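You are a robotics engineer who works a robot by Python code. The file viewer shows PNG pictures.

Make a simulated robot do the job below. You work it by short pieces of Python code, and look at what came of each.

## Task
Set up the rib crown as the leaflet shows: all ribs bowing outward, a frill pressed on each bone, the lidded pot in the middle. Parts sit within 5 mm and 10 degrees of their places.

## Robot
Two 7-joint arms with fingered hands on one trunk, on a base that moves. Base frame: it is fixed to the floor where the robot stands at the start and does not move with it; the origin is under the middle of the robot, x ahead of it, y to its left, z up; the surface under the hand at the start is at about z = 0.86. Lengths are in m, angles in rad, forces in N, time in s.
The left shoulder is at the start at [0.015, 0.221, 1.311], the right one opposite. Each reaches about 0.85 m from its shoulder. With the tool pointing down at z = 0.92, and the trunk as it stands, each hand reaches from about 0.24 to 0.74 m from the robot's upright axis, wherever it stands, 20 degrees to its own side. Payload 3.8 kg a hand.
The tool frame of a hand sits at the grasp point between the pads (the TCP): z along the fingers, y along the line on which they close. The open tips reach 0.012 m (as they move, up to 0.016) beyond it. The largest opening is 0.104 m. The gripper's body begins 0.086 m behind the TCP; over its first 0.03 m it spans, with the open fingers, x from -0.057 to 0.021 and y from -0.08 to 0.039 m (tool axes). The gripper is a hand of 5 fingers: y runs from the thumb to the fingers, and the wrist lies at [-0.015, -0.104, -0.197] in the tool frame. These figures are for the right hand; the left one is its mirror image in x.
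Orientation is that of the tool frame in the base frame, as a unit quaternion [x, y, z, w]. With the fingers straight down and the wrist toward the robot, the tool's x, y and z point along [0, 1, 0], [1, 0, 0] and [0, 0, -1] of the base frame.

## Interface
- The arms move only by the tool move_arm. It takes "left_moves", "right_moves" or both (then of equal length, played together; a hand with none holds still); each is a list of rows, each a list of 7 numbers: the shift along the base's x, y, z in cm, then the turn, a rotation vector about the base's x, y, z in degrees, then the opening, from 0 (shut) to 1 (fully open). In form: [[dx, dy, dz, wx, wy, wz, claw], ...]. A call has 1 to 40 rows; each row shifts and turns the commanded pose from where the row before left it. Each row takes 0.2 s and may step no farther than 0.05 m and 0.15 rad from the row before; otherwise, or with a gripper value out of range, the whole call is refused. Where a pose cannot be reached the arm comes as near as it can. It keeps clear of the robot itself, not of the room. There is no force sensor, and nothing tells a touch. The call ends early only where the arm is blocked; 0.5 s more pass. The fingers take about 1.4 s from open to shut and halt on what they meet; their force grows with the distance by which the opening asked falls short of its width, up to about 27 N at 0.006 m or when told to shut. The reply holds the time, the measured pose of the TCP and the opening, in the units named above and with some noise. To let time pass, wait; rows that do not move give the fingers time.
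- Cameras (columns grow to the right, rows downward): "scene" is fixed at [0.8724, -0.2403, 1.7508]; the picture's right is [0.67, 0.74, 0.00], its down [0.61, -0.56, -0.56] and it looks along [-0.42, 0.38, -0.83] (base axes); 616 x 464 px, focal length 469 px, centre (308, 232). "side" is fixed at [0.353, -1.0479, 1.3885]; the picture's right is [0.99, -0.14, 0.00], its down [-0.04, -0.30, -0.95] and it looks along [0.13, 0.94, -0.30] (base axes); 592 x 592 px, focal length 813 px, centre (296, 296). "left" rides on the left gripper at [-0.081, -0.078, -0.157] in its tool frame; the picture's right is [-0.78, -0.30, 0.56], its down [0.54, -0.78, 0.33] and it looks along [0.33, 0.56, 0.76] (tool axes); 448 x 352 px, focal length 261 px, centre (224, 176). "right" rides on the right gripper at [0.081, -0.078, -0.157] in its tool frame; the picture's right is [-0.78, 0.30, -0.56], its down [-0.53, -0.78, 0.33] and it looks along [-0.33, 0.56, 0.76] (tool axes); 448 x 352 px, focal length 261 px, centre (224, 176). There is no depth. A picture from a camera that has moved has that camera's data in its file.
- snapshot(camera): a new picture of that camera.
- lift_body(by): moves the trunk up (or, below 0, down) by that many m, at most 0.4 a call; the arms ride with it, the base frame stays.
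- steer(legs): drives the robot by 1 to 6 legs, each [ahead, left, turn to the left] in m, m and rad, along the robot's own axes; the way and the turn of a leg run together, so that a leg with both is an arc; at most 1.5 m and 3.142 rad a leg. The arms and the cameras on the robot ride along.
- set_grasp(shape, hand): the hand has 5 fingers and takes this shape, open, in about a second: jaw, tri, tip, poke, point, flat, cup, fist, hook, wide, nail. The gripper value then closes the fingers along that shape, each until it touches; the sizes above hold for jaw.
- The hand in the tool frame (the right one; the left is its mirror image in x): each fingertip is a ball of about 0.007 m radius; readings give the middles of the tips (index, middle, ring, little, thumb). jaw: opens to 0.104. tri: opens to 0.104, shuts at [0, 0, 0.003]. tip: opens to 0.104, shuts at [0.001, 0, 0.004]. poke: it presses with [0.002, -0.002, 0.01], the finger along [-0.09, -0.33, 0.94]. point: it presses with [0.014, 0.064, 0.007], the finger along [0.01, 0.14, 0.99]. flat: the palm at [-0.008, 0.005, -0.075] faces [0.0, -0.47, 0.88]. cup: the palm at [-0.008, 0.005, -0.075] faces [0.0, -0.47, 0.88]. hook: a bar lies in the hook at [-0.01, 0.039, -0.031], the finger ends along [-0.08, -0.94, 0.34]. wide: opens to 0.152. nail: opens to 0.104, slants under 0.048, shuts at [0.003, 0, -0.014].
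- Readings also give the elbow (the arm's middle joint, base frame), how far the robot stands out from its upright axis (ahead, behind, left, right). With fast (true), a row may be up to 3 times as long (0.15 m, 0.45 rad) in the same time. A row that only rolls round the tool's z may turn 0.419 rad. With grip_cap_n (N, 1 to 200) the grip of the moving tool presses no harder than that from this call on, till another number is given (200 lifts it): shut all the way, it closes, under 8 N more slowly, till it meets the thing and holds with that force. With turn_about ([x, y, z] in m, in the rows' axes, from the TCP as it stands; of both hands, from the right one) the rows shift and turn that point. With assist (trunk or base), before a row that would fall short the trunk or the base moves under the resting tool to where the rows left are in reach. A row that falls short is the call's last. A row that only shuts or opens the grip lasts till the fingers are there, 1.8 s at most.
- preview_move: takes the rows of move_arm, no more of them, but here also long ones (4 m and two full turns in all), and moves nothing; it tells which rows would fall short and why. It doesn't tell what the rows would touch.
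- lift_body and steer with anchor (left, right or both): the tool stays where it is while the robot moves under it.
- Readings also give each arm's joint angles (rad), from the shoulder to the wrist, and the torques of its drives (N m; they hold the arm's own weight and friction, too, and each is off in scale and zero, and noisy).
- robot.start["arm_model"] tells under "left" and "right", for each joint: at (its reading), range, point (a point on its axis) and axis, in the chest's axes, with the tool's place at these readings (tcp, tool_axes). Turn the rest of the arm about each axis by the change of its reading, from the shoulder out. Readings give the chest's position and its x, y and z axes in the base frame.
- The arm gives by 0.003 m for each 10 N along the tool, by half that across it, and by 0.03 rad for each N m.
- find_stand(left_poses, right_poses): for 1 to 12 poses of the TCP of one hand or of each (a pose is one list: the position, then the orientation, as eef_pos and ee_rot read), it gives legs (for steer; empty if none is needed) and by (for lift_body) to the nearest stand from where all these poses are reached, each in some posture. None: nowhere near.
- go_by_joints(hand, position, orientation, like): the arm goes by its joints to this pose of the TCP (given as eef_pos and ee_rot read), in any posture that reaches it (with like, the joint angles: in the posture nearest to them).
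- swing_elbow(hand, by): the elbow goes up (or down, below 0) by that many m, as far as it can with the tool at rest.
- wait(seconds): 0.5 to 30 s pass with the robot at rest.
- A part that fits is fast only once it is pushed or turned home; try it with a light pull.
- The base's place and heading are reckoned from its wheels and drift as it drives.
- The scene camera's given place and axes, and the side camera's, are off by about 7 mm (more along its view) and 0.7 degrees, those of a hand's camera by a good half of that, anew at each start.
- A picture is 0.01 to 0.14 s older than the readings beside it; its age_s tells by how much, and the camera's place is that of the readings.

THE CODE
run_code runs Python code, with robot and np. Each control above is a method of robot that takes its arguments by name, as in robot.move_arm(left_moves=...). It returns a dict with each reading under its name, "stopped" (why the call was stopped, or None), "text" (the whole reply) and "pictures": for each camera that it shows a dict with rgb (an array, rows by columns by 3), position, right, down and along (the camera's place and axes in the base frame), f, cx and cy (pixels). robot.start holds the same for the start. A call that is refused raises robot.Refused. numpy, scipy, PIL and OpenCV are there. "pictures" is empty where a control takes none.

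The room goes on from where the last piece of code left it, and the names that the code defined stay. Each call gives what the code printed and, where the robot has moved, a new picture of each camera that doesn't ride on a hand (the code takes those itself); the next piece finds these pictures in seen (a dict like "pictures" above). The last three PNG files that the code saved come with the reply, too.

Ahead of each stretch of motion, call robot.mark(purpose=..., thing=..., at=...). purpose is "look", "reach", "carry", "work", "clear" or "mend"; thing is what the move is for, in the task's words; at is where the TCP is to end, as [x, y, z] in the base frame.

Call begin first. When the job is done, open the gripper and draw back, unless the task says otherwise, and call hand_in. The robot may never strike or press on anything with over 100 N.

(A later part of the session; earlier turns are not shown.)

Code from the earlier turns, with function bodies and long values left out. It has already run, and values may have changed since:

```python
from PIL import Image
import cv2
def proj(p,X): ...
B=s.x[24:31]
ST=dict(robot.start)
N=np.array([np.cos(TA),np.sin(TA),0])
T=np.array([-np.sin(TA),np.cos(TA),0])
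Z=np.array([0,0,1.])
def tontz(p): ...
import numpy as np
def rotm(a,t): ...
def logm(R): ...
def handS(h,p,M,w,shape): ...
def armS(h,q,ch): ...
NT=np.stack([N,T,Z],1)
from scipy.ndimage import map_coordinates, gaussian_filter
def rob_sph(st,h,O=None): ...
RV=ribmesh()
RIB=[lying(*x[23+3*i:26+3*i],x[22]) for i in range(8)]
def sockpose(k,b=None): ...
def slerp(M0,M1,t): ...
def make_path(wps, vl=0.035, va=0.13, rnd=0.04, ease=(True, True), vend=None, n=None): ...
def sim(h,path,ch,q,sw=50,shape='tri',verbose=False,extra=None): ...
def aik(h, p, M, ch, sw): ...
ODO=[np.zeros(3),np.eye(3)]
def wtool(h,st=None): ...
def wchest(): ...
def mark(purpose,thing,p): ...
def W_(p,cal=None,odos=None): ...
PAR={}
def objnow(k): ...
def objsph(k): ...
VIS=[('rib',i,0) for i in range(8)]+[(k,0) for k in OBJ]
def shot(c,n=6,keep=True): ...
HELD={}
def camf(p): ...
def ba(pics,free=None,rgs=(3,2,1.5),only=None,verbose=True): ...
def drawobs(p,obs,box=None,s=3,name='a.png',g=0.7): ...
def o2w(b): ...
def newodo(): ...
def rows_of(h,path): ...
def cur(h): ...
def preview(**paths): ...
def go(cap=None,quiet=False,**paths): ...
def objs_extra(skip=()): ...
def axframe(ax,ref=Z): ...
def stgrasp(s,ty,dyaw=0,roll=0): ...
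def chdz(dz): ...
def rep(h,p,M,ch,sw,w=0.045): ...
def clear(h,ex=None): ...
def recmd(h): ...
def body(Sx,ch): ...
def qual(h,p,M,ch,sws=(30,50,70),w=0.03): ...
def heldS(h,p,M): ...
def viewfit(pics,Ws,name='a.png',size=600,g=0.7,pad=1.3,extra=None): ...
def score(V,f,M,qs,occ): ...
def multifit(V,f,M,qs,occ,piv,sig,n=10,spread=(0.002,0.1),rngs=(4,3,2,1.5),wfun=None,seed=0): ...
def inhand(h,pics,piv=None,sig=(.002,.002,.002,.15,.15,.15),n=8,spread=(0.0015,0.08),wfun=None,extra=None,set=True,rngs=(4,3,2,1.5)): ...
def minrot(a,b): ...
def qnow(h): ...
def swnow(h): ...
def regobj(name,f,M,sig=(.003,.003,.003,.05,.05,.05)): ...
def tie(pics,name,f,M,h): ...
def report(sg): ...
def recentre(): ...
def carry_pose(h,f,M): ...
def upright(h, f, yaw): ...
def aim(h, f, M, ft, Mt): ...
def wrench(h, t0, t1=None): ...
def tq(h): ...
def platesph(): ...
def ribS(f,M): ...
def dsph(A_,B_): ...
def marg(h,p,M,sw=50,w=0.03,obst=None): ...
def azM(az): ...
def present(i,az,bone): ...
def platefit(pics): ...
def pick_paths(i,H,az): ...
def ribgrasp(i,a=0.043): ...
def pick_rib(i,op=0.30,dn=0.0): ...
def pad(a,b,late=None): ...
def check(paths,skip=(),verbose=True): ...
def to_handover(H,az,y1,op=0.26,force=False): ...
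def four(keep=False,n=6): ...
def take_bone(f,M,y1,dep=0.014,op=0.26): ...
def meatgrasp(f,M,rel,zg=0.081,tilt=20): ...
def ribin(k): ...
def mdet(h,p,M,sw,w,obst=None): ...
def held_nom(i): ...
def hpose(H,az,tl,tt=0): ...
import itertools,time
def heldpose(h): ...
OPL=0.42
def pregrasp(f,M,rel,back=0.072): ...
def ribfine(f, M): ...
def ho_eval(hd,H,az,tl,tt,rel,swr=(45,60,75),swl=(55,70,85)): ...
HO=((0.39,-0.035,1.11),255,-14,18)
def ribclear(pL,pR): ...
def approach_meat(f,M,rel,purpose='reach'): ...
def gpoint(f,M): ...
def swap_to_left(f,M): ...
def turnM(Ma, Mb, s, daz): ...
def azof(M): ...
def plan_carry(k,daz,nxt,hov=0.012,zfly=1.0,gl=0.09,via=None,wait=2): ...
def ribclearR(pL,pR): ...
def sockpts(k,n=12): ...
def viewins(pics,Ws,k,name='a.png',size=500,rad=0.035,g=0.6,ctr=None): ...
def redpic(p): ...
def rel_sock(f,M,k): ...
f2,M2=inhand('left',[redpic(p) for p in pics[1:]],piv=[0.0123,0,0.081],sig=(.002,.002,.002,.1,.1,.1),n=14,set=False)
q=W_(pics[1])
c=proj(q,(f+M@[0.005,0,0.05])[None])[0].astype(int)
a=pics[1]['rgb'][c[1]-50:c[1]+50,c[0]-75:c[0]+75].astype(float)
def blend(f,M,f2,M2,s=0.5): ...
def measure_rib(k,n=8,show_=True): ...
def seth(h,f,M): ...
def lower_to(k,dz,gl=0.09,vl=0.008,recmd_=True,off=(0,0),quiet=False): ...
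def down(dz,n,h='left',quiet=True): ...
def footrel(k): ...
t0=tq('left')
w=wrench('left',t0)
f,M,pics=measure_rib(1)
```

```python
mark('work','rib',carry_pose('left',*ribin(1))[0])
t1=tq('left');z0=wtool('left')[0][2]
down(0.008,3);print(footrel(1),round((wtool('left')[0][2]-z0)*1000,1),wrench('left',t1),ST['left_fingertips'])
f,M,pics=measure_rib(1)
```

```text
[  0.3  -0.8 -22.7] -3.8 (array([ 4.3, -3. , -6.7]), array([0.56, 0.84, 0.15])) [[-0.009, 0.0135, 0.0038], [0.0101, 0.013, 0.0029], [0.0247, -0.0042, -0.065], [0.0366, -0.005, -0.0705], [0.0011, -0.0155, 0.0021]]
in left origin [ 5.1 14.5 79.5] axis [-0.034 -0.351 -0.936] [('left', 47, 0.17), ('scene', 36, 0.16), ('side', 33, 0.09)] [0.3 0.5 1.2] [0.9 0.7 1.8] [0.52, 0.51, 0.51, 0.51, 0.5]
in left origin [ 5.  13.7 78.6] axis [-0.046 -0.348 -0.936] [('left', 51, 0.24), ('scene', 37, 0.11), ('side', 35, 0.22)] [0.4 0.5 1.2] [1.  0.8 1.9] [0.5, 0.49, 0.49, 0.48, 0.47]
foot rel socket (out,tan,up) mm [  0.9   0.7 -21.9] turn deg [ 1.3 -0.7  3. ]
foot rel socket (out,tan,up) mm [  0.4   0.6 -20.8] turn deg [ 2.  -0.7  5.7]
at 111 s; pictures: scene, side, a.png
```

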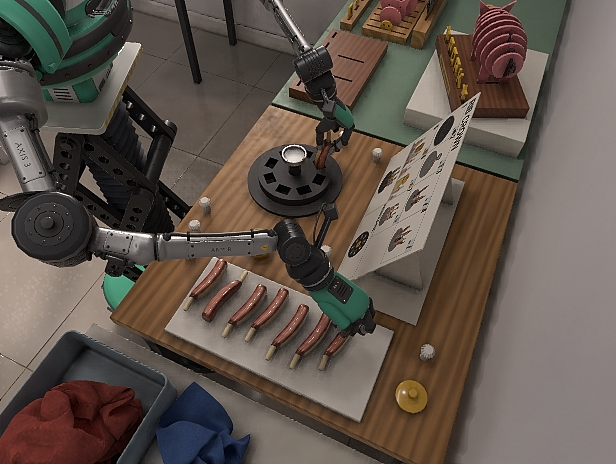

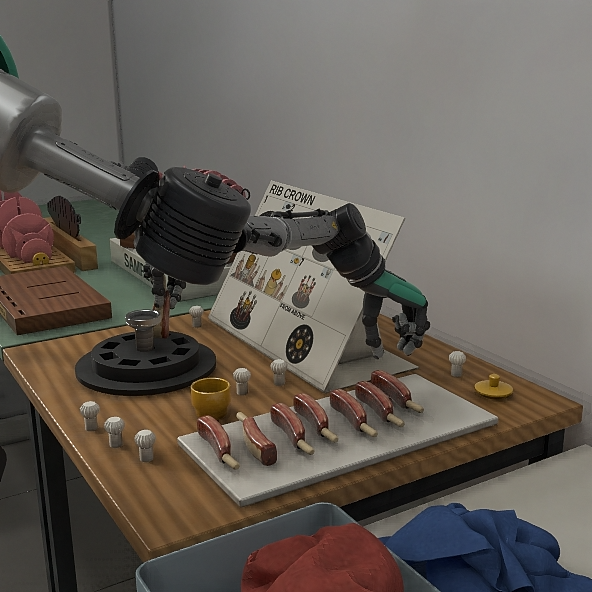

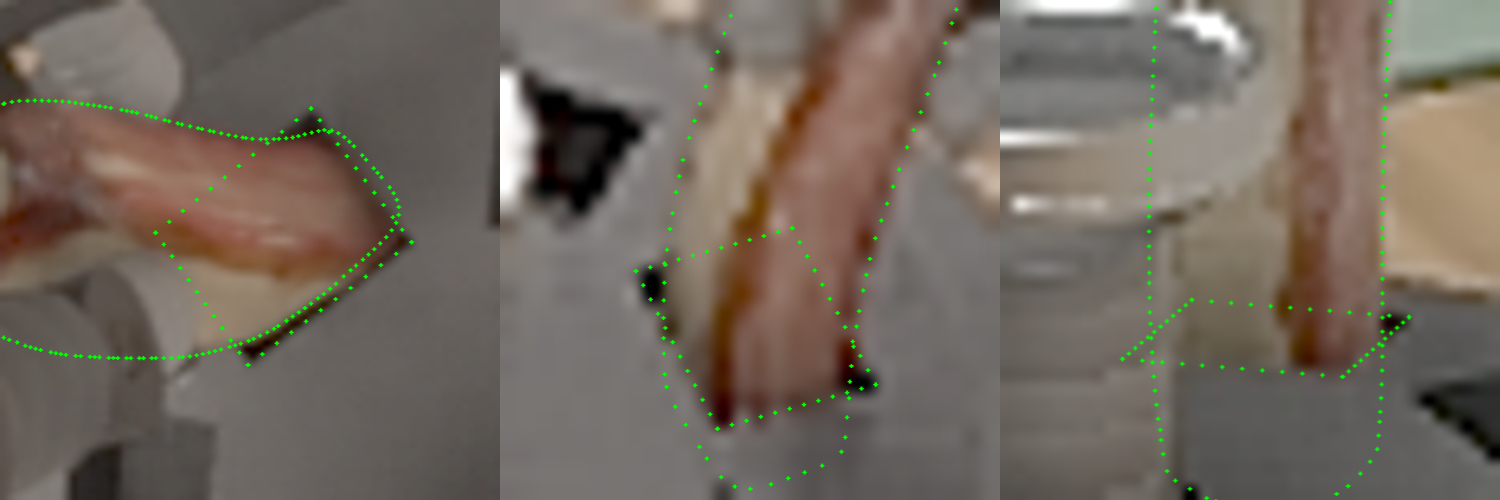

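```python
down(0.004,2);print(footrel(1),round((wtool('left')[0][2]-z0)*1000,1),wrench('left',t1),ST['left_fingertips'])
down(-0.013,4);print(footrel(1),round((wtool('left')[0][2]-z0)*1000,1),wrench('left',t1),ST['left_fingertips'])
f,M,pics=measure_rib(1)
```

```text
[  1.3   0.3 -21.8] -4.3 (array([  5. ,  -2.7, -13.1]), array([0.35, 0.97, 0.03])) [[-0.0084, 0.0131, 0.0024], [0.009, 0.0129, 0.0027], [0.0247, -0.0042, -0.065], [0.0366, -0.005, -0.0705], [0.0011, -0.0155, 0.0021]]
[ -0.8   0.1 -15.8] 1.7 (array([0.7, 0. , 0.9]), array([0.01, 0.38, 0.01])) [[-0.0095, 0.0134, 0.0041], [0.009, 0.0129, 0.0027], [0.0247, -0.0042, -0.065], [0.0366, -0.005, -0.0705], [-0.0005, -0.0153, 0.0018]]
in left origin [ 6.1 15.9 78.3] axis [-0.052 -0.356 -0.933] [('left', 45, 0.16), ('scene', 39, 0.22), ('side', 34, 0.09)] [0.4 0.5 1.2] [0.8 0.6 1.8] [0.57, 0.56, 0.56, 0.56, 0.56]
in left origin [ 5.8 14.4 76.8] axis [-0.069 -0.351 -0.934] [('left', 49, 0.19), ('scene', 39, 0.23), ('side', 34, 0.1)] [0.4 0.5 1.2] [0.8 0.7 1.9] [0.55, 0.55, 0.54, 0.54, 0.54]
foot rel socket (out,tan,up) mm [  1.3   1.  -15.7] turn deg [ 2.3 -1.   3.4]
foot rel socket (out,tan,up) mm [  0.4   0.8 -13.8] turn deg [ 3.3 -1.   8.3]
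at 113 s; pictures: scene, side, a.png
```

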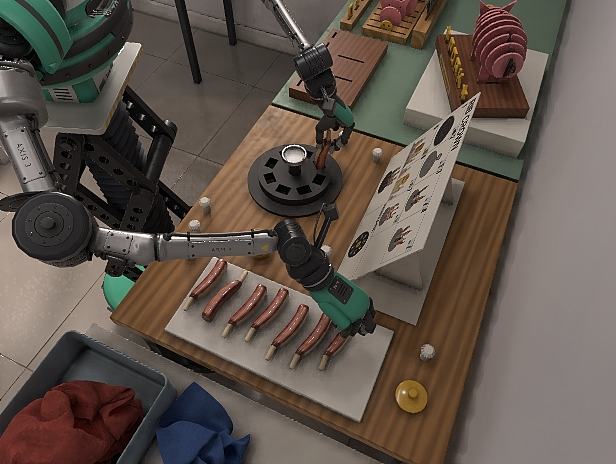

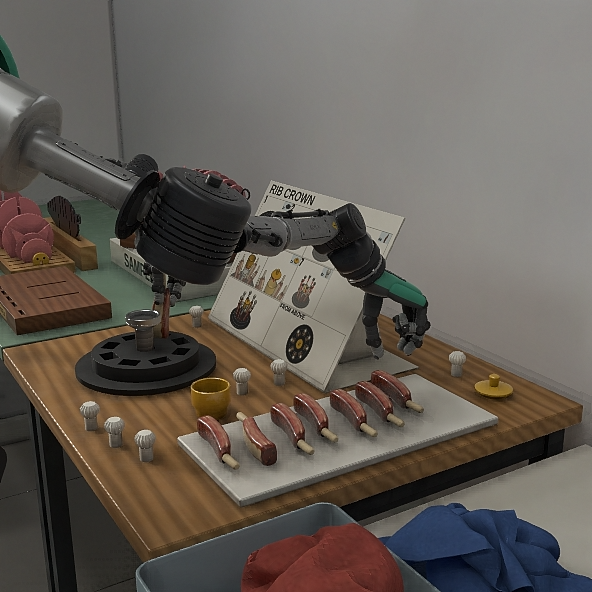

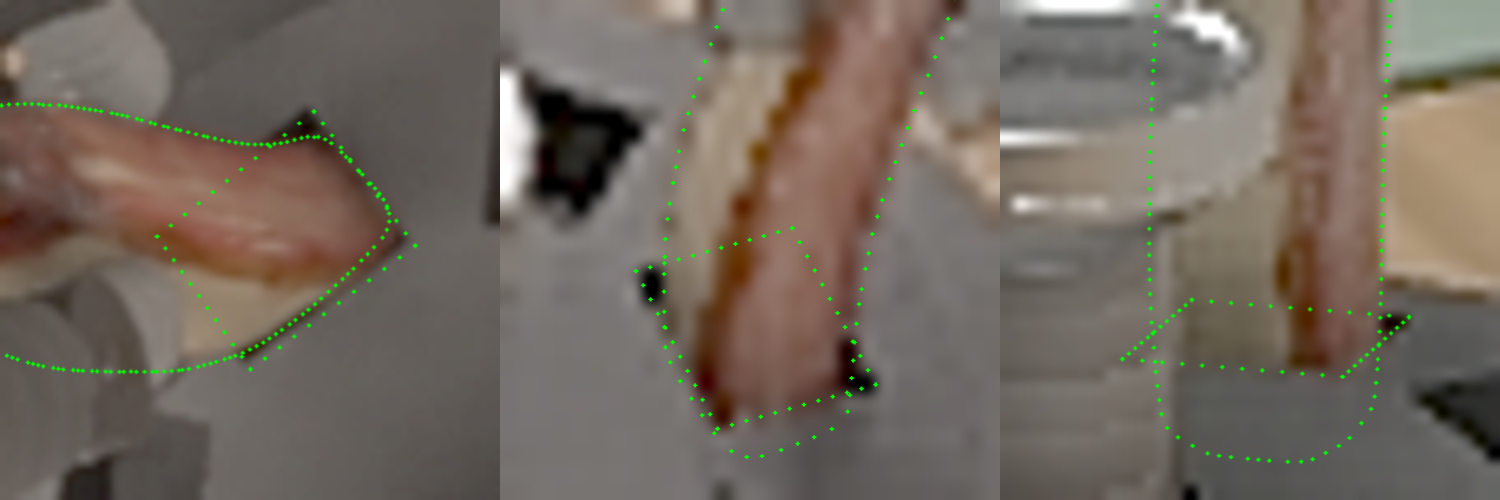

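```python
mark('carry','rib',carry_pose('left',*ribin(1))[0])
down(0.009,3);print(footrel(1),wrench('left',t1))
x,M_,_=cur('left');mark('clear','rib',x);go(left=[(x,M_,0.37)],quiet=True);HELD.pop('left')
def reg_rib(k,i):
    kk=regobj(('rib',100+k),*ribin(k),sig=(.001,.001,.0005,.03,.03,.05));VIS.append(kk);SOCK[k]=kk;return kk
SOCK={};reg_rib(1,7)
def check_next(i):
    ps=[shot('right',6,True),shot('scene',6,True)];k=('rib',i,0);old=PAR[k].copy()
    obs,sg=ba(ps,free=[k],only=[k],rgs=(4,3,2,1.5));print('rib',i,'moved',np.round((PAR[k]-old)*1000,1),np.round(sg[k]*1000,1))
    _,f_,M_=objnow(k);RIB[i]=(f_,M_);viewfit(ps,[f_+RV@M_.T],'b.png',size=500)
check_next(6)
```

```text
[  3.1   1.2 -20.2] (array([-0.6, -0.8, -6.7]), array([ 0.03, -0.26,  0.02]))
right 115.2 93 med 0.36 | scene 115.2 48 med 0.30 | 
rib 6 moved [-0.1  0.1  0.7] [0.3 0.3 3.7]
at 115 s; pictures: scene, side, b.png
```

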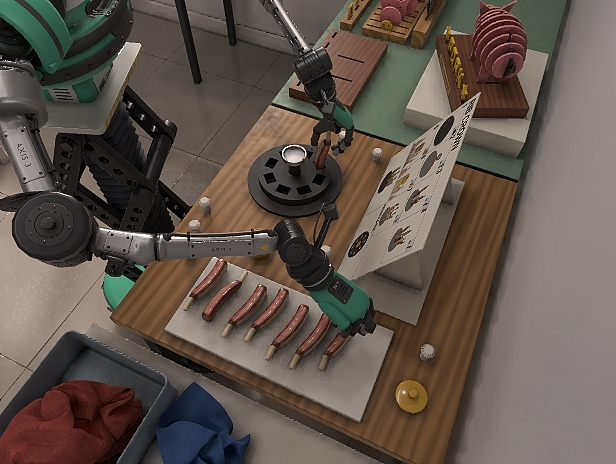

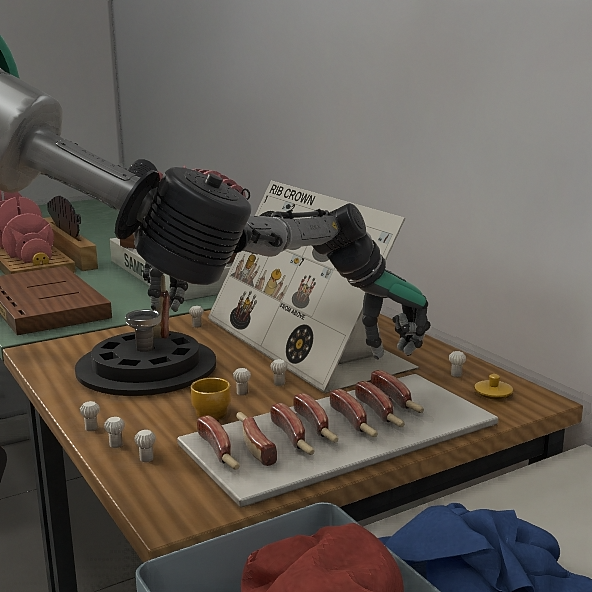

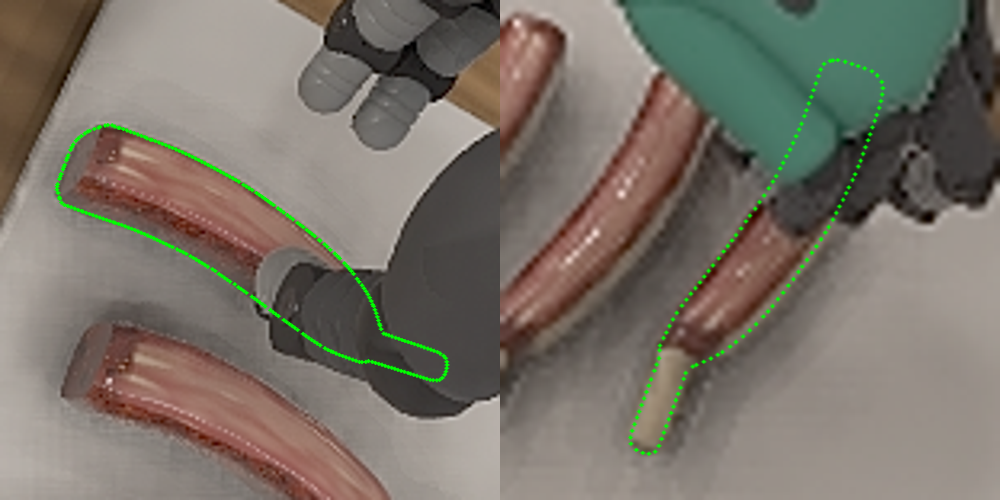

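```python
def yawof(M): v=M[:,1]@NT;return np.degrees(np.arctan2(v[1],v[0]))
def plan_retreat(k,rel,target,dyaw,op2=OPL,op=OPL):
    x,M_,o=cur('left');nr=M_[:,1]*(1 if rel==0 else -1);pg,Mg=target;d0=yawof(Mg)-yawof(M_);dyaw=d0+360*np.round((dyaw-d0)/360)
    a=x-M_[:,2]*0.03-nr*0.004;b=x-M_[:,2]*0.065-nr*0.009;c=b+Z*0.03
    m=(c+pg)/2;m[2]=max(m[2]+0.015,1.08)
    return make_path([(x,M_,o),(a,M_,op),(b,M_,op),(c*0.9+pg*0.1,turnM(M_,Mg,0.12,dyaw),op),(m,turnM(M_,Mg,0.55,dyaw),op2),(pg,Mg,op2)],vl=0.035,va=0.14,rnd=0.015)
def plan_pick(i,op=0.30):
    c,Mg=ribgrasp(i);recmd('right');print('to neighbours %.4f'%objs_extra([('rib',i,0)])(handS('right',c,Mg,op*0.104,'tri'),0)['parts'])
    return make_path([cur('right'),(c+Z*0.022,Mg,op),(c,Mg,op)],vl=0.025,rnd=0.008)
def shut_right(i,o=0.09):
    c,Mg,_=cur('right');x,Mt=wtool('right');f,M=RIB[i];go(right=[(c,Mg,o)],cap=200,quiet=True);print('width',ST['right_grip_width'],ST['right_fingertips'])
    HELD['right']=('rib',Mt.T@(f-x),Mt.T@M);VIS.remove(('rib',i,0))
def plan_toHO(HO,o=0.09):
    pp,Mp=carry_pose('right',*hpose(*HO));c,Mg,_=cur('right');up=c+Z*0.05
    return make_path([(c,Mg,o),(up,Mg,o),(up*0.7+pp*0.3+Z*0.04-T*0.01,slerp(Mg,Mp,0.2),o),(up*0.25+pp*0.75+Z*0.03-T*0.01,slerp(Mg,Mp,0.7),o),(pp,Mp,o)],vl=0.04,va=0.14,rnd=0.03)
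pL=plan_retreat(1,0,pregrasp(*hpose(*HO),0),-150);pR=plan_pick(6);pR=[cur('right')]*(len(pL)-len(pR))+pR
d=np.round([dsph(handS('left',p,M_,o*.104,'tri'),ribfine(*ribin(1))) for p,M_,o in pL],3);print(d[:10])
ok=check({'left':pL,'right':pR},skip=[('rib',6,0),SOCK[1]])
if ok and d.min()>0.003:
    mark('clear','rib',pL[-1][0]);go(left=pL[:7],right=pR[:7],quiet=True) if False else None
    mark('reach','rib',pR[-1][0]);go(left=pL,right=pR);shut_right(6)
    pR=plan_toHO(HO);print(check({'right':pR}))
```

```text
to neighbours 0.0007
[0.007 0.012 0.018 0.021 0.037 0.049 0.062 0.077 0.092 0.108]
left 23 {'parts': (0.018, 0), 'jm': (0.531, 4)} [ 1.43  0.14 -1.31  1.59  1.58 -1.21 -0.8 ] 74
right 23 {'table': (0.022, 22), 'parts': (0.001, 22), 'jm': (1.072, 16)} [ 0.67  0.87 -0.91  1.18  0.59 -0.8   0.89] 75
  !! right None {'parts': (0.001, 22)}
  !! right 75.31788035884263 {'parts': (0.001, 22)}
  hands apart min 0.149 at 15
at 115 s; pictures: scene, side
```

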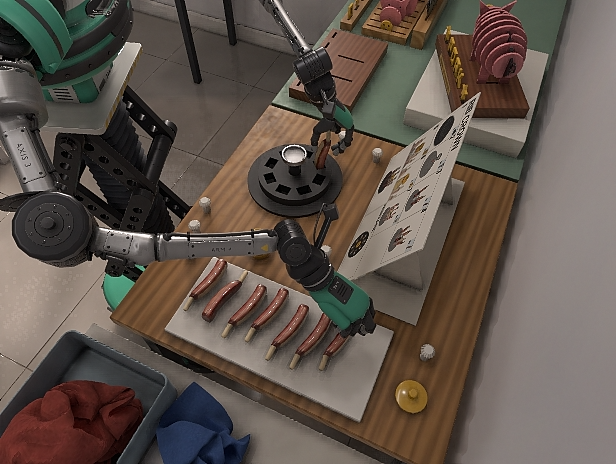

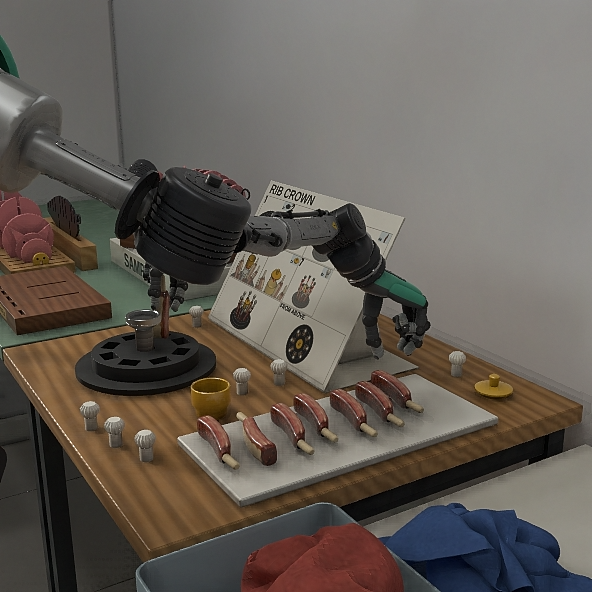

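```python
for i in range(7): _,f_,M_=objnow(('rib',i,0));RIB[i]=(f_,M_)
def gaps(i,op,dy,left_):
    c,Mg=ribgrasp(i);hs=np.vstack([handS('right',c+Mg[:,1]*dy+Z*dz,Mg,op*.104,'tri') for dz in(0,0.008,0.016,0.024)])
    return round(dsph(hs,ribfine(*RIB[i]))*1000,1),[round(dsph(hs,ribfine(*RIB[j]))*1000,1) for j in(i-1,i+1) if j in left_]
for i in range(7): print(i,[(dy,gaps(i,0.30,dy,range(7))) for dy in(-0.002,0,0.002)])
```

```text
0 [(-0.002, (3.0, [2.2])), (0, (5.0, [0.5])), (0.002, (3.3, [-1.5]))]
1 [(-0.002, (2.8, [1.5, 13.1])), (0, (4.8, [2.8, 11.3])), (0.002, (3.1, [4.3, 9.5]))]
2 [(-0.002, (3.0, [12.5, -2.2])), (0, (5.0, [14.3, -4.2])), (0.002, (3.3, [16.2, -6.0]))]
3 [(-0.002, (3.0, [-0.4, 9.6])), (0, (5.0, [1.5, 7.8])), (0.002, (3.3, [3.0, 6.0]))]
4 [(-0.002, (3.0, [8.6, 3.1])), (0, (5.0, [10.4, 1.6])), (0.002, (3.3, [12.2, -0.2]))]
5 [(-0.002, (3.0, [3.6, -1.5])), (0, (5.0, [5.2, -3.5])), (0.002, (3.3, [6.9, -5.4]))]
6 [(-0.002, (3.0, [0.5])), (0, (5.0, [2.3])), (0.002, (3.3, [3.7]))]
at 115 s; pictures: none, as the robot has not moved
```

```python
def lying_keys(): return [k for k in VIS if k[0]=='rib' and k[-1]==0]
pR=plan_pick(6,0.285);pR=[cur('right')]*(len(pL)-len(pR))+pR
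ok=check({'left':pL,'right':pR},skip=lying_keys()+[SOCK[1]],verbose=False)
if ok:
    mark('reach','rib',pR[-1][0]);go(left=pL,right=pR);shut_right(6)
    pR=plan_toHO(HO);ok=check({'right':pR})
    d=ribclear(*pad([cur('left')],pR));print(d)
    if ok and d.min()>0.012 and ST['right_grip_width']>0.012:
        mark('carry','rib',pR[-1][0]);go(right=pR)
        pics=four(False,6);f,M=inhand('right',pics,piv=[0.002,0,0.043]);viewfit(pics,[f+RV@M.T],'a.png',size=450);print(ST['right_fingertips'])
```

```text
to neighbours 0.0011
left t 120.3 ntz [ 0.3699 -0.03    1.1836] w 0.0438 q [ 1.43  0.14 -1.31  1.58  1.58 -1.21 -0.82] sw 74 chest z 1.3463
   err mm [ 2.3 -0.1  0.7] deg [-0.16 -0.19 -0.53]
right t 120.3 ntz [ 0.6277 -0.2017  0.8892] w 0.0292 q [ 0.66  0.86 -0.9   1.18  0.59 -0.81  0.88] sw 75 chest z 1.3463
   err mm [ 0.8 -0.6 -2.4] deg [ 0.04  0.16 -0.01]
width 0.0154 [[0.0079, 0.0143, 0.0044], [-0.0082, 0.0141, 0.0044], [-0.0247, -0.0076, -0.0608], [-0.0363, -0.0073, -0.0678], [0.0006, -0.0156, 0.002]]
right 21 {'table': (0.035, 0), 'parts': (0.015, 0), 'jm': (0.331, 13)} [ 0.59  1.02 -1.65  2.11 -1.3  -1.35  0.23] 80
  held clear [0.015 0.021 0.045 0.078 0.102 0.109 0.11  0.106 0.102 0.103 0.104]
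  hands apart min -0.006 at 8
  !! hands [ 0.164  0.152  0.121  0.085  0.054  0.034  0.015 -0.003 -0.006  0.003  0.02   0.027  0.035  0.031  0.034  0.041  0.035  0.022  0.021  0.025  0.026]
  !! {'right hand would fall short': 'row 8, 9, 10, 11, 12, 13, 14, 15, 16, 17, 18, 19, 20 (row 8: the arm would meet the other arm; short by 0.015 m and 0.122 rad; another posture of the arm reaches the last pose; with assist the robot looks for a place from which the rows are in reach)'}
[0.367 0.349 0.319 0.288 0.257 0.233 0.22  0.208 0.193 0.176 0.158 0.139 0.12  0.101 0.078 0.056 0.037 0.024 0.023 0.025 0.027]
at 122 s; pictures: scene, side
```

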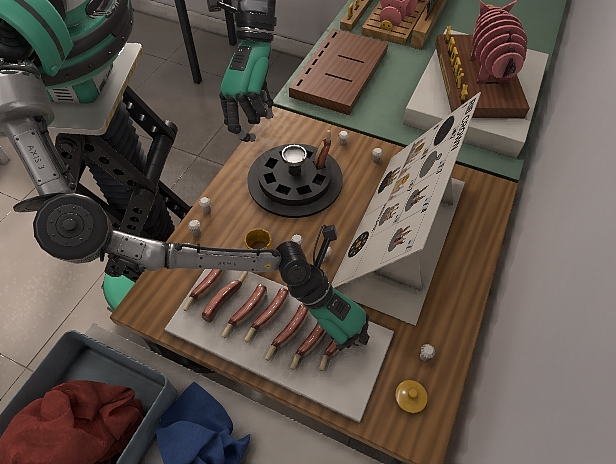

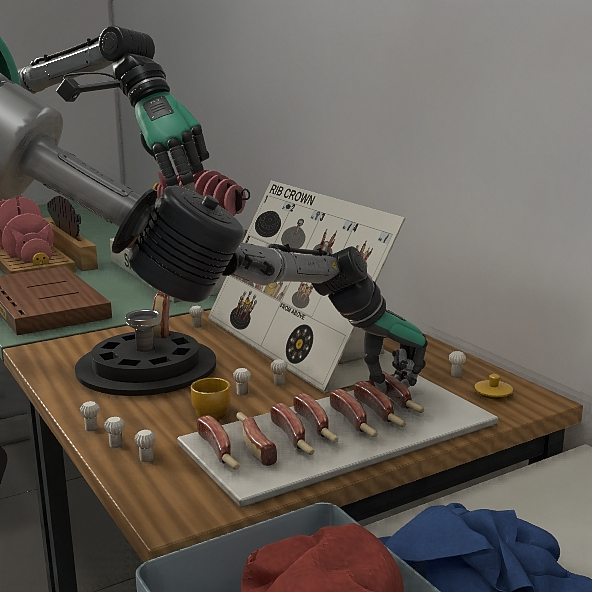

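```python
def path_toHO(HO,v,o=0.09):
    pp,Mp=carry_pose('right',*hpose(*HO));c,Mg,_=cur('right');up=c+Z*0.045
    return make_path([(c,Mg,o),(up,Mg,o),(up*0.7+pp*0.3+Z*v[0]-T*v[1],slerp(Mg,Mp,v[2]),o),(up*0.25+pp*0.75+Z*v[3]-T*v[4],slerp(Mg,Mp,v[5]),o),(pp,Mp,o)],vl=0.04,va=0.14,rnd=0.03)
def evalR(p,SL=None):
    ch=wchest();ex=objs_extra(lying_keys());qs,w=sim('right',p,ch,qnow('right'),None,extra=ex);SL=rob_sph(ST,'left',ODO) if SL is None else SL
    d=min(dsph(np.vstack([handS('right',a,b,0.02,'tri'),armS('right',q,ch),heldS('right',a,b)]),SL) for(a,b,o),q in list(zip(p,qs))[:-3])
    return round(min(d,w.get('parts',(1,))[0]+0.01,w.get('leaflet',(1,))[0],w['jm'][0]/8,w.get('body',(1,))[0]),3),round(d,3),len(p),w
res=[]
for v in itertools.product((0.0,0.02),(0.02,0.05),(0.2,0.35),(0.0,0.02),(0.02,0.05),(0.7,0.85)):
    res.append((evalR(path_toHO(HO,v)),v))
res.sort(key=lambda r:-r[0][0]+r[0][2]*0.0005)
for r in res[:6]: print(r)
```

```text
((0.035, 0.035, 21, {'table': (0.035, 0), 'leaflet': (0.039, 5), 'parts': (0.026, 20), 'jm': (0.399, 20), '-err': (-0.0, 20), '-dq': (-0.145, 3)}), (0.0, 0.02, 0.35, 0.02, 0.02, 0.85))
((0.035, 0.035, 21, {'table': (0.035, 0), 'parts': (0.026, 20), 'jm': (0.397, 17), '-err': (-0.0, 20), '-dq': (-0.147, 3)}), (0.0, 0.02, 0.35, 0.02, 0.05, 0.85))
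((0.035, 0.035, 21, {'table': (0.035, 0), 'parts': (0.026, 20), 'jm': (0.399, 20), '-err': (-0.0, 20), '-dq': (-0.162, 2)}), (0.0, 0.05, 0.2, 0.02, 0.02, 0.85))
((0.035, 0.035, 21, {'table': (0.035, 0), 'parts': (0.026, 20), 'jm': (0.397, 17), '-err': (-0.0, 20), '-dq': (-0.165, 2)}), (0.0, 0.05, 0.2, 0.02, 0.05, 0.85))
((0.035, 0.035, 21, {'table': (0.035, 0), 'parts': (0.026, 20), 'jm': (0.399, 20), '-err': (-0.0, 20), '-dq': (-0.141, 3)}), (0.0, 0.05, 0.35, 0.02, 0.02, 0.85))
((0.035, 0.035, 21, {'table': (0.035, 0), 'parts': (0.026, 20), 'jm': (0.397, 17), '-err': (-0.0, 20), '-dq': (-0.143, 3)}), (0.0, 0.05, 0.35, 0.02, 0.05, 0.85))
at 122 s; pictures: none, as the robot has not moved
```

```python
VHO=(0.0,0.045,0.32,0.012,0.03,0.85)
def do_toHO(HO,v=VHO):
    pR=path_toHO(HO,v);ok=check({'right':pR},skip=lying_keys());d=ribclear(*pad([cur('left')],pR));print('rib to left hand',d.min())
    if ok and d.min()>0.012 and ST['right_grip_width']>0.012:
        mark('carry','rib',pR[-1][0]);go(right=pR)
        pics=four(False,6);f,M=inhand('right',pics,piv=[0.002,0,0.043]);viewfit(pics,[f+RV@M.T],'a.png',size=450);print(ST['right_fingertips']);return f,M
    raise Exception('not moved')
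f,M=do_toHO(HO)
```

```text
right 21 {'table': (0.035, 0), 'parts': (0.026, 20), 'jm': (0.399, 20)} [ 0.46  1.02 -1.5   2.11 -1.34 -1.28  0.21] 76
  held clear [0.03  0.029 0.033 0.049 0.064 0.082 0.099 0.099 0.096 0.098 0.104]
  hands apart min 0.022 at 18
rib to left hand 0.025
right t 126.3 ntz [ 0.4015 -0.0353  1.0702] w 0.0152 q [ 0.45  1.02 -1.48  2.11 -1.34 -1.27  0.22] sw 76 chest z 1.3462
   err mm [ 1.3  0.5 -2.2] deg [0.16 0.35 0.13]
in right origin [42.9 -4.5  2.3] axis [-0.989  0.146  0.013] [('right', 124, 0.41), ('left', 83, 0.35), ('scene', 116, 0.29), ('side', 0, 0)] [0.2 0.1 0.2] [0.3 0.2 0.7] [0.63, 0.63, 0.63, 0.62, 0.58]
[[0.01, 0.0142, 0.0041], [-0.0107, 0.014, 0.0036], [-0.0253, -0.0042, -0.0658], [-0.0373, -0.0062, -0.071], [0.0006, -0.0156, 0.002]]
at 126 s; pictures: scene, side, a.png
```

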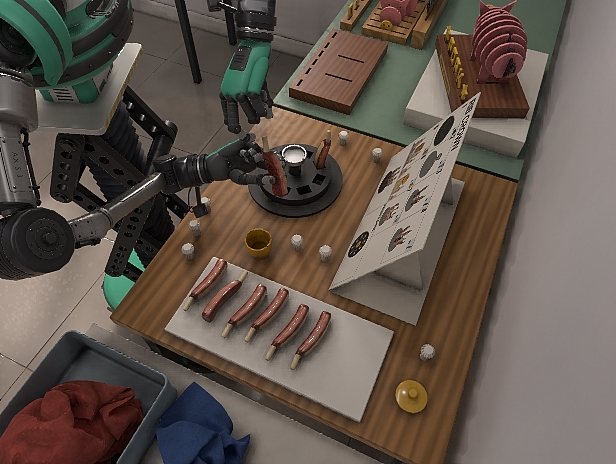

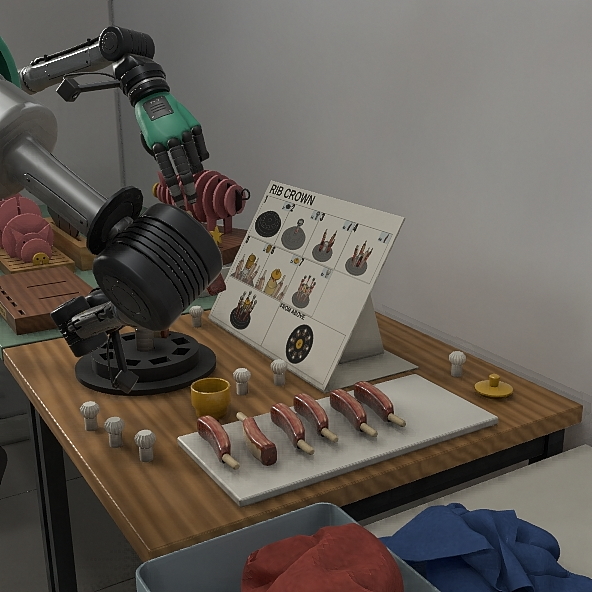

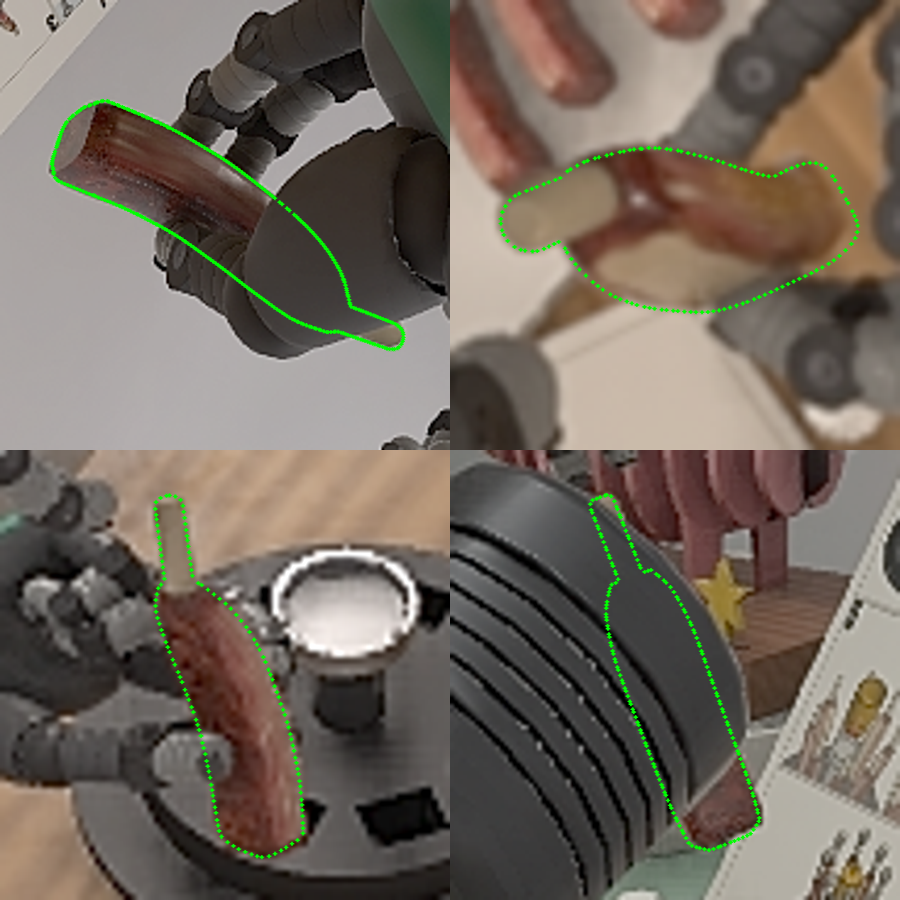

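```python
def take(f,M,rel,zg=0.0785):
    c,Mg=meatgrasp(f,M,rel,zg);nr=Mg[:,1]*(1 if rel==0 else -1);recmd('left')
    p=make_path([cur('left'),(c-Mg[:,2]*0.03-nr*0.004,Mg,OPL),(c,Mg,0.37)],vl=0.025,rnd=0.012)
    d=np.round([dsph(handS('left',a,b,o*.104,'tri'),ribfine(f,M)) for a,b,o in p],4);dr=dsph(handS('left',c,Mg,0.04,'tri'),rob_sph(ST,'right',ODO));print(d,'right %.3f'%dr)
    assert d.min()>0.002 and dr>0.006
    mark('reach','rib',c);go(left=p,quiet=True)
    pics=four(False,4)[:3];f,M=inhand('right',pics,piv=[0.002,0,0.043],n=4);g=gpoint(f,M);print('grasp point',g)
    pc,Mc,_=cur('left')
    assert abs(g[0])<3.5 and abs(g[1])<4
    if abs(g[0])>1.2: pc=pc+Mc[:,0]*g[0]/1000;go(left=[(pc,Mc,0.27),(pc,Mc,0.09)],cap=200,quiet=True)
    else: go(left=[(pc,Mc,0.09)],cap=200,quiet=True)
    print('width',ST['left_grip_width'],ST['left_fingertips'])
    pics=four(False,4);f,M=inhand('right',pics,piv=[0.002,0,0.043],n=4);print('grasp point',gpoint(f,M));viewfit(pics[:3],[f+RV@M.T],'a.png',size=450)
    tp=np.array(ST['left_fingertips']);assert 0.0125<ST['left_grip_width']<0.019 and abs(tp[0,1]-tp[1,1])<0.003
    swap_to_left(f,M);return f,M
f,M=take(f,M,0)
pL,pR,pO=plan_carry(7,60,1,hov=0.010)
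ok=check({'left':pL,'right':pR});d=ribclearR(pL,pR);print(ok,d)
```

```text
[0.0238 0.0159 0.0112 0.0097 0.006  0.0039] right 0.018
in right origin [42.9 -3.8  3.6] axis [-0.99   0.138  0.007] [('right', 130, 0.35), ('left', 61, 0.25), ('scene', 55, 0.21)] [0.2 0.1 0.2] [0.3 0.4 0.7] [0.69, 0.69, 0.65, 0.34]
grasp point [ 2.5  1.  -0.1]
width 0.0164 [[-0.0099, 0.0142, 0.0036], [0.0088, 0.0142, 0.0027], [0.0251, -0.0068, -0.0605], [0.0368, -0.0082, -0.066], [-0.0013, -0.0129, 0.0021]]
in right origin [42.8 -4.5  3.7] axis [-0.988  0.151 -0.013] [('right', 121, 0.27), ('left', 68, 0.49), ('scene', 53, 0.26), ('side', 0, 0)] [0.2 0.1 0.2] [0.3 0.4 0.7] [0.65, 0.65, 0.63, 0.57]
grasp point [-2.7  1.6 -1.5]
left 15 {'parts': (0.036, 14), 'jm': (0.383, 1)} [ 1.29  0.11 -1.58  1.2   1.34 -1.14  0.02] 82
  held clear [0.112 0.121 0.118 0.093 0.061 0.029 0.02  0.002]
right 22 {'parts': (0.026, 1), 'jm': (0.03, 21), '-err': (-0.014, 15), '-dq': (-0.85, 14)} [ 1.8   1.79 -2.54  2.32  0.23 -0.97  1.59] 102
  hands apart min -0.003 at 3
  !! hands [ 0.003  0.017  0.006 -0.003  0.004  0.013  0.02   0.038  0.065  0.096  0.113  0.117  0.115  0.122  0.112  0.106  0.104  0.11   0.127  0.143  0.153  0.157]
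  !! {'right hand would fall short': 'row 16 (row 16: joint 4 at its end (1 is at the shoulder); short by 0.014 m and 0.14 rad; another posture of the arm reaches the last pose; with assist the robot looks for a place from which the rows are in reach)'}
False [ 0.006  0.017  0.006 -0.002  0.008  0.017  0.035  0.06   0.087  0.112  0.131  0.149  0.166  0.182  0.197  0.212  0.22   0.225  0.229  0.234  0.239  0.24 ]
at 129 s; pictures: scene, side, a.png
```

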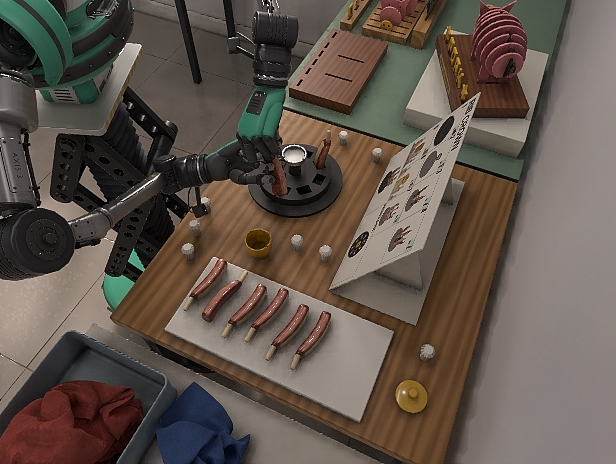

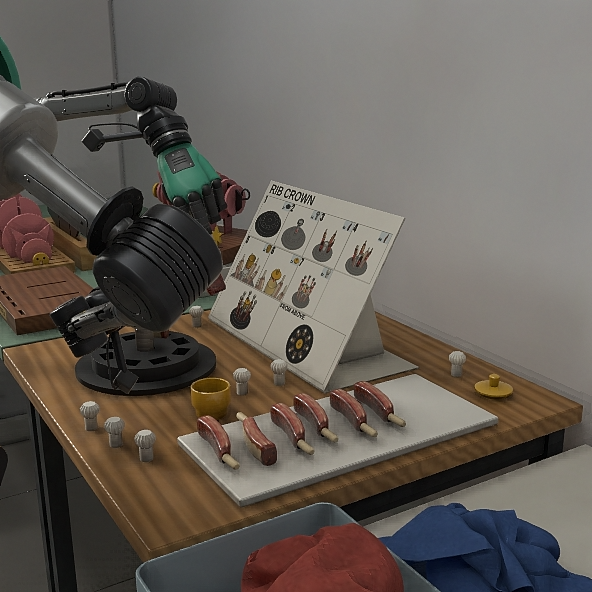

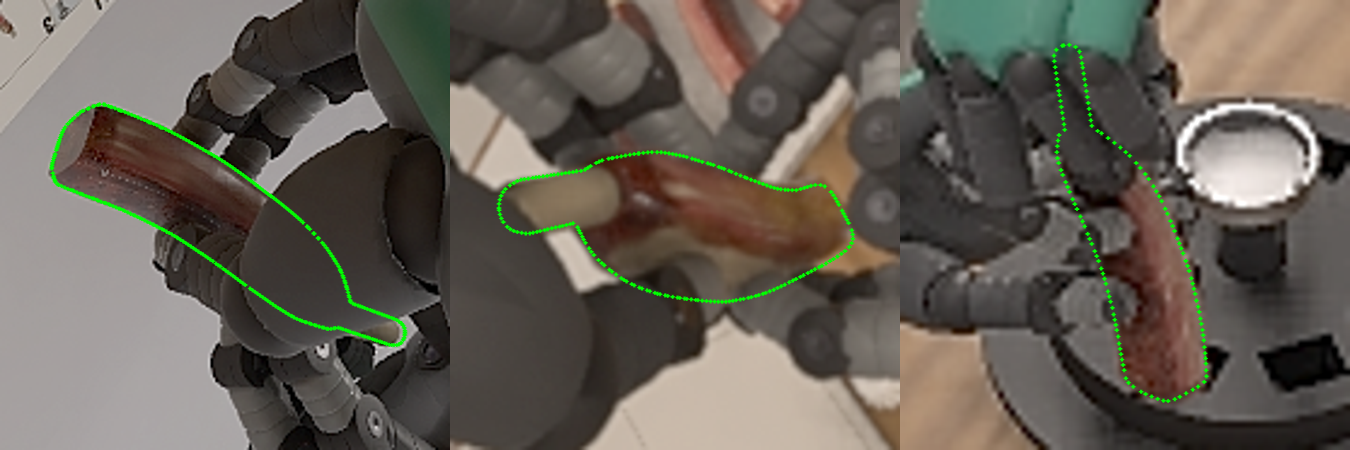

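```python
def plan_L(k,daz,out=0.045,hov=0.010,zfly=1.0,gl=0.09,via=None,wait=0,push=0.0):
    f,M=heldpose('left');fs,Ms=sockpose(k);fs=fs+Z*hov;d0=azof(Ms)-azof(M);daz=d0+360*np.round((daz-d0)/360)
    xr,MR,_=cur('right');u=MR[:,2];f1=f+u*out
    xl,Ml,_=cur('left');top=np.r_[fs[:2],zfly];mid=np.r_[((f1+top)/2)[:2],max(zfly+0.012,(f1[2]+zfly)/2)] if via is None else via
    W=[(xl,Ml,gl),(xl+u*out,Ml,gl)]+[(*carry_pose('left',a,turnM(M,Ms,s,daz)),gl) for a,s in(((f1*0.5+mid*0.5+u*push),0.2),(mid+u*push/2,0.45),((mid+top)/2,0.7),(top,0.93),(fs+Z*(zfly-fs[2])*0.45,1),(fs,1))]
    return [(xl,Ml,gl)]*wait+make_path(W,vl=0.035,va=0.14,rnd=0.018)
def plan_R(tgt,v,wait=2,op=0.32,op2=0.285):
    xr,MR,_=cur('right');hv,Mg=tgt;uh=MR[:,2]*[1,1,0];uh/=np.linalg.norm(uh);b=xr-uh*0.006
    return [(xr,MR,op)]*wait+make_path([(xr,MR,op),(b+Z*0.006-T*0.01,slerp(MR,Mg,0.04),op),(b-T*v[0]+Z*v[1]+N*v[2],slerp(MR,Mg,v[3]),op),(hv*0.8+b*0.2+Z*v[4]+N*v[5],slerp(MR,Mg,v[6]),op2),(hv,Mg,op2)],vl=0.035,va=0.14,rnd=0.015)
def hoverR(i): c,Mg=ribgrasp(i);return c+Z*0.055,Mg
def scoreR(p,skip=()):
    qs,w=sim('right',p,wchest(),qnow('right'),None,extra=objs_extra(skip))
    return round(min(w.get('parts',(0.04,))[0]+0.01,w.get('leaflet',(1,))[0],w['jm'][0]/8,w.get('body',(1,))[0],0.05+w['-dq'][0]/10,0.04+w['-err'][0]*10),3),len(p),w,np.round(qs[-1],2)
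res=[]
for v in itertools.product((0.06,0.09),(-0.0,0.015),(0,0.03),(0.2,0.35),(0.01,0.04),(0,0.04),(0.75,0.9)):
    res.append((scoreR(plan_R(hoverR(1),v)),v))
res.sort(key=lambda r:-r[0][0]+r[0][1]*0.0005)
for r in res[:4]: print(r)
print(tontz(hoverR(1)[0]),yawof(hoverR(1)[1]))
```

```text
((0.021, 22, {'parts': (0.026, 1), 'jm': (0.17, 17), '-err': (-0.0, 21), '-dq': (-0.124, 14)}, array([ 0.2 ,  1.71, -1.03,  2.32,  0.2 , -0.92,  1.88])), (0.06, -0.0, 0, 0.2, 0.01, 0.04, 0.75))
((0.021, 22, {'parts': (0.026, 1), 'jm': (0.17, 17), '-err': (-0.0, 21), '-dq': (-0.118, 16)}, array([ 0.2 ,  1.71, -1.03,  2.32,  0.2 , -0.92,  1.88])), (0.06, -0.0, 0.03, 0.2, 0.01, 0.04, 0.75))
((0.021, 22, {'parts': (0.026, 1), 'jm': (0.17, 17), '-err': (-0.0, 21), '-dq': (-0.129, 14)}, array([ 0.12,  1.72, -0.96,  2.32,  0.2 , -0.92,  1.89])), (0.06, -0.0, 0.03, 0.35, 0.01, 0.04, 0.75))
((0.021, 22, {'parts': (0.026, 1), 'jm': (0.17, 17), '-err': (-0.0, 21), '-dq': (-0.118, 16)}, array([ 0.2 ,  1.71, -1.03,  2.32,  0.2 , -0.92,  1.88])), (0.06, 0.015, 0.03, 0.2, 0.01, 0.04, 0.75))
[ 0.3669 -0.2508  0.9466] -7.871966996317155
at 129 s; pictures: none, as the robot has not moved
```

```python
chn=wchest()
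for i in range(6):
    c,Mg=ribgrasp(i);print(i,tontz(c),round(yawof(Mg)),[(sw,np.round(aik('right',c+Z*dz,Mg,chn,sw)[0],2)) for sw,dz in((60,0),(75,0.055))])
t0=time.time();hd=held_nom(1);res=[]
for H in itertools.product((0.36,0.40,0.44),(-0.08,-0.04,0.0),(1.09,1.115)):
    for az in (45,60,75,90):
        for tl in(-30,-15,0):
            for tt in(-30,-20,-10):
                r=ho_eval(hd,H,az,tl,tt,180)
                if r[2]>0.008: res.append((round(float(min(r[0],r[1])),2),H,az,tl,tt,round(float(r[0]),2),round(float(r[1]),2),round(r[2],3)))
res.sort(reverse=True);print(len(res),time.time()-t0)
for r in res[:12]: print(r)
```

```text
0 [ 0.3303 -0.2061  0.8916] -5 [(60, array([-0.74,  0.74,  0.02,  2.27, -0.02, -1.04,  1.08])), (75, array([-0.86,  1.02,  0.15,  2.43,  0.11, -1.14,  1.28]))]
1 [ 0.3669 -0.2508  0.8916] -8 [(60, array([-0.71,  0.67,  0.17,  2.17,  0.12, -0.99,  0.92])), (75, array([-0.86,  0.94,  0.3 ,  2.32,  0.24, -1.07,  1.13]))]
2 [ 0.4338 -0.2239  0.8916] -8 [(60, array([-0.38,  0.8 , -0.04,  1.99,  0.18, -1.06,  0.98])), (75, array([-0.42,  1.09, -0.03,  2.13,  0.34, -1.12,  1.18]))]
3 [ 0.4787 -0.2122  0.8916] -8 [(60, array([-0.16,  0.83, -0.18,  1.85,  0.24, -1.06,  0.98])), (75, array([-0.1 ,  1.11, -0.28,  1.98,  0.4 , -1.11,  1.16]))]
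4 [ 0.5314 -0.2277  0.8916] -7 [(60, array([ 0.03,  0.83, -0.25,  1.65,  0.33, -1.  ,  0.88])), (75, array([ 0.13,  1.1 , -0.41,  1.78,  0.49, -1.04,  1.05]))]
5 [ 0.5807 -0.223   0.8916] -8 [(60, array([ 0.27,  0.82, -0.4 ,  1.43,  0.39, -0.96,  0.83])), (75, array([ 0.42,  1.05, -0.65,  1.57,  0.56, -1.  ,  0.99]))]
344 18.49032974243164
(0.62, (0.36, 0.0, 1.115), 60, -15, -30, 0.62, 0.67, 0.015)
(0.57, (0.36, -0.04, 1.115), 60, -15, -30, 0.58, 0.57, 0.015)
(0.57, (0.36, -0.04, 1.09), 60, -15, -30, 0.59, 0.57, 0.015)
(0.56, (0.4, 0.0, 1.115), 60, -15, -30, 0.58, 0.56, 0.015)
(0.56, (0.4, 0.0, 1.09), 60, -15, -30, 0.58, 0.56, 0.015)
(0.56, (0.36, 0.0, 1.09), 60, 0, -30, 0.56, 0.56, 0.015)
(0.54, (0.36, 0.0, 1.115), 60, 0, -30, 0.64, 0.54, 0.015)
(0.53, (0.36, 0.0, 1.09), 60, -15, -30, 0.53, 0.67, 0.015)
(0.53, (0.36, -0.04, 1.115), 60, 0, -30, 0.58, 0.53, 0.015)
(0.53, (0.36, -0.04, 1.09), 60, 0, -30, 0.59, 0.53, 0.015)
(0.52, (0.36, 0.0, 1.115), 45, -30, -30, 0.52, 0.54, 0.015)
(0.52, (0.36, 0.0, 1.09), 45, -15, -30, 0.57, 0.52, 0.015)
at 129 s; pictures: none, as the robot has not moved
```

```python
def bestR(tgt,n=60,seed=0,skip=()):
    rng=np.random.default_rng(seed);res=[]
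    lo=np.array([0.05,-0.02,-0.0,0.15,-0.0,-0.01,0.6]);hi=np.array([0.11,0.02,0.06,0.45,0.045,0.07,0.95])
    for _ in range(n):
        v=lo+(hi-lo)*rng.random(7);s=scoreR(plan_R(tgt,v),skip);res.append((s[0]-s[1]*0.0005-max(0,s[3][1]-1.2)*0.01,s,v))
    res.sort(key=lambda r:-r[0]);print(res[0][1],np.round(res[0][2],3));return res[0][2]
def bestL(k,daz,pR,**kw):
    for out,push,wait in[(0.036,0,0),(0.045,0,0),(0.045,0.015,0),(0.045,0.015,1),(0.05,0.03,1),(0.05,0.03,3),(0.05,0.03,5)]:
        pL=plan_L(k,daz,out=out,push=push,wait=wait,**kw);d=ribclearR(pL,pR)
        if d[2+wait:].min()>=0.011: print('left',out,push,wait,d[:10]);return pL
    print('none',d);return None
vR=bestR(hoverR(1),100);pR=plan_R(hoverR(1),vR);pL=bestL(7,60,pR)
print(check({'left':pL,'right':pR}))
```

```text
(0.024, 22, {'parts': (0.026, 1), 'jm': (0.192, 19), '-err': (-0.0, 21), '-dq': (-0.143, 18)}, array([ 0.18,  1.71, -1.01,  2.32,  0.2 , -0.92,  1.88])) [0.058 0.007 0.043 0.2   0.018 0.063 0.796]
left 0.045 0.015 0 [0.006 0.02  0.021 0.013 0.015 0.023 0.045 0.063 0.086 0.11 ]
left 15 {'parts': (0.036, 14), 'jm': (0.358, 2)} [ 1.29  0.11 -1.58  1.2   1.34 -1.13  0.02] 82
  held clear [0.112 0.126 0.121 0.102 0.064 0.029 0.02  0.002]
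right 22 {'parts': (0.026, 1), 'jm': (0.192, 19)} [ 0.18  1.71 -1.01  2.32  0.2  -0.92  1.88] 118
  hands apart min 0.003 at 0
True
at 129 s; pictures: scene, side
```

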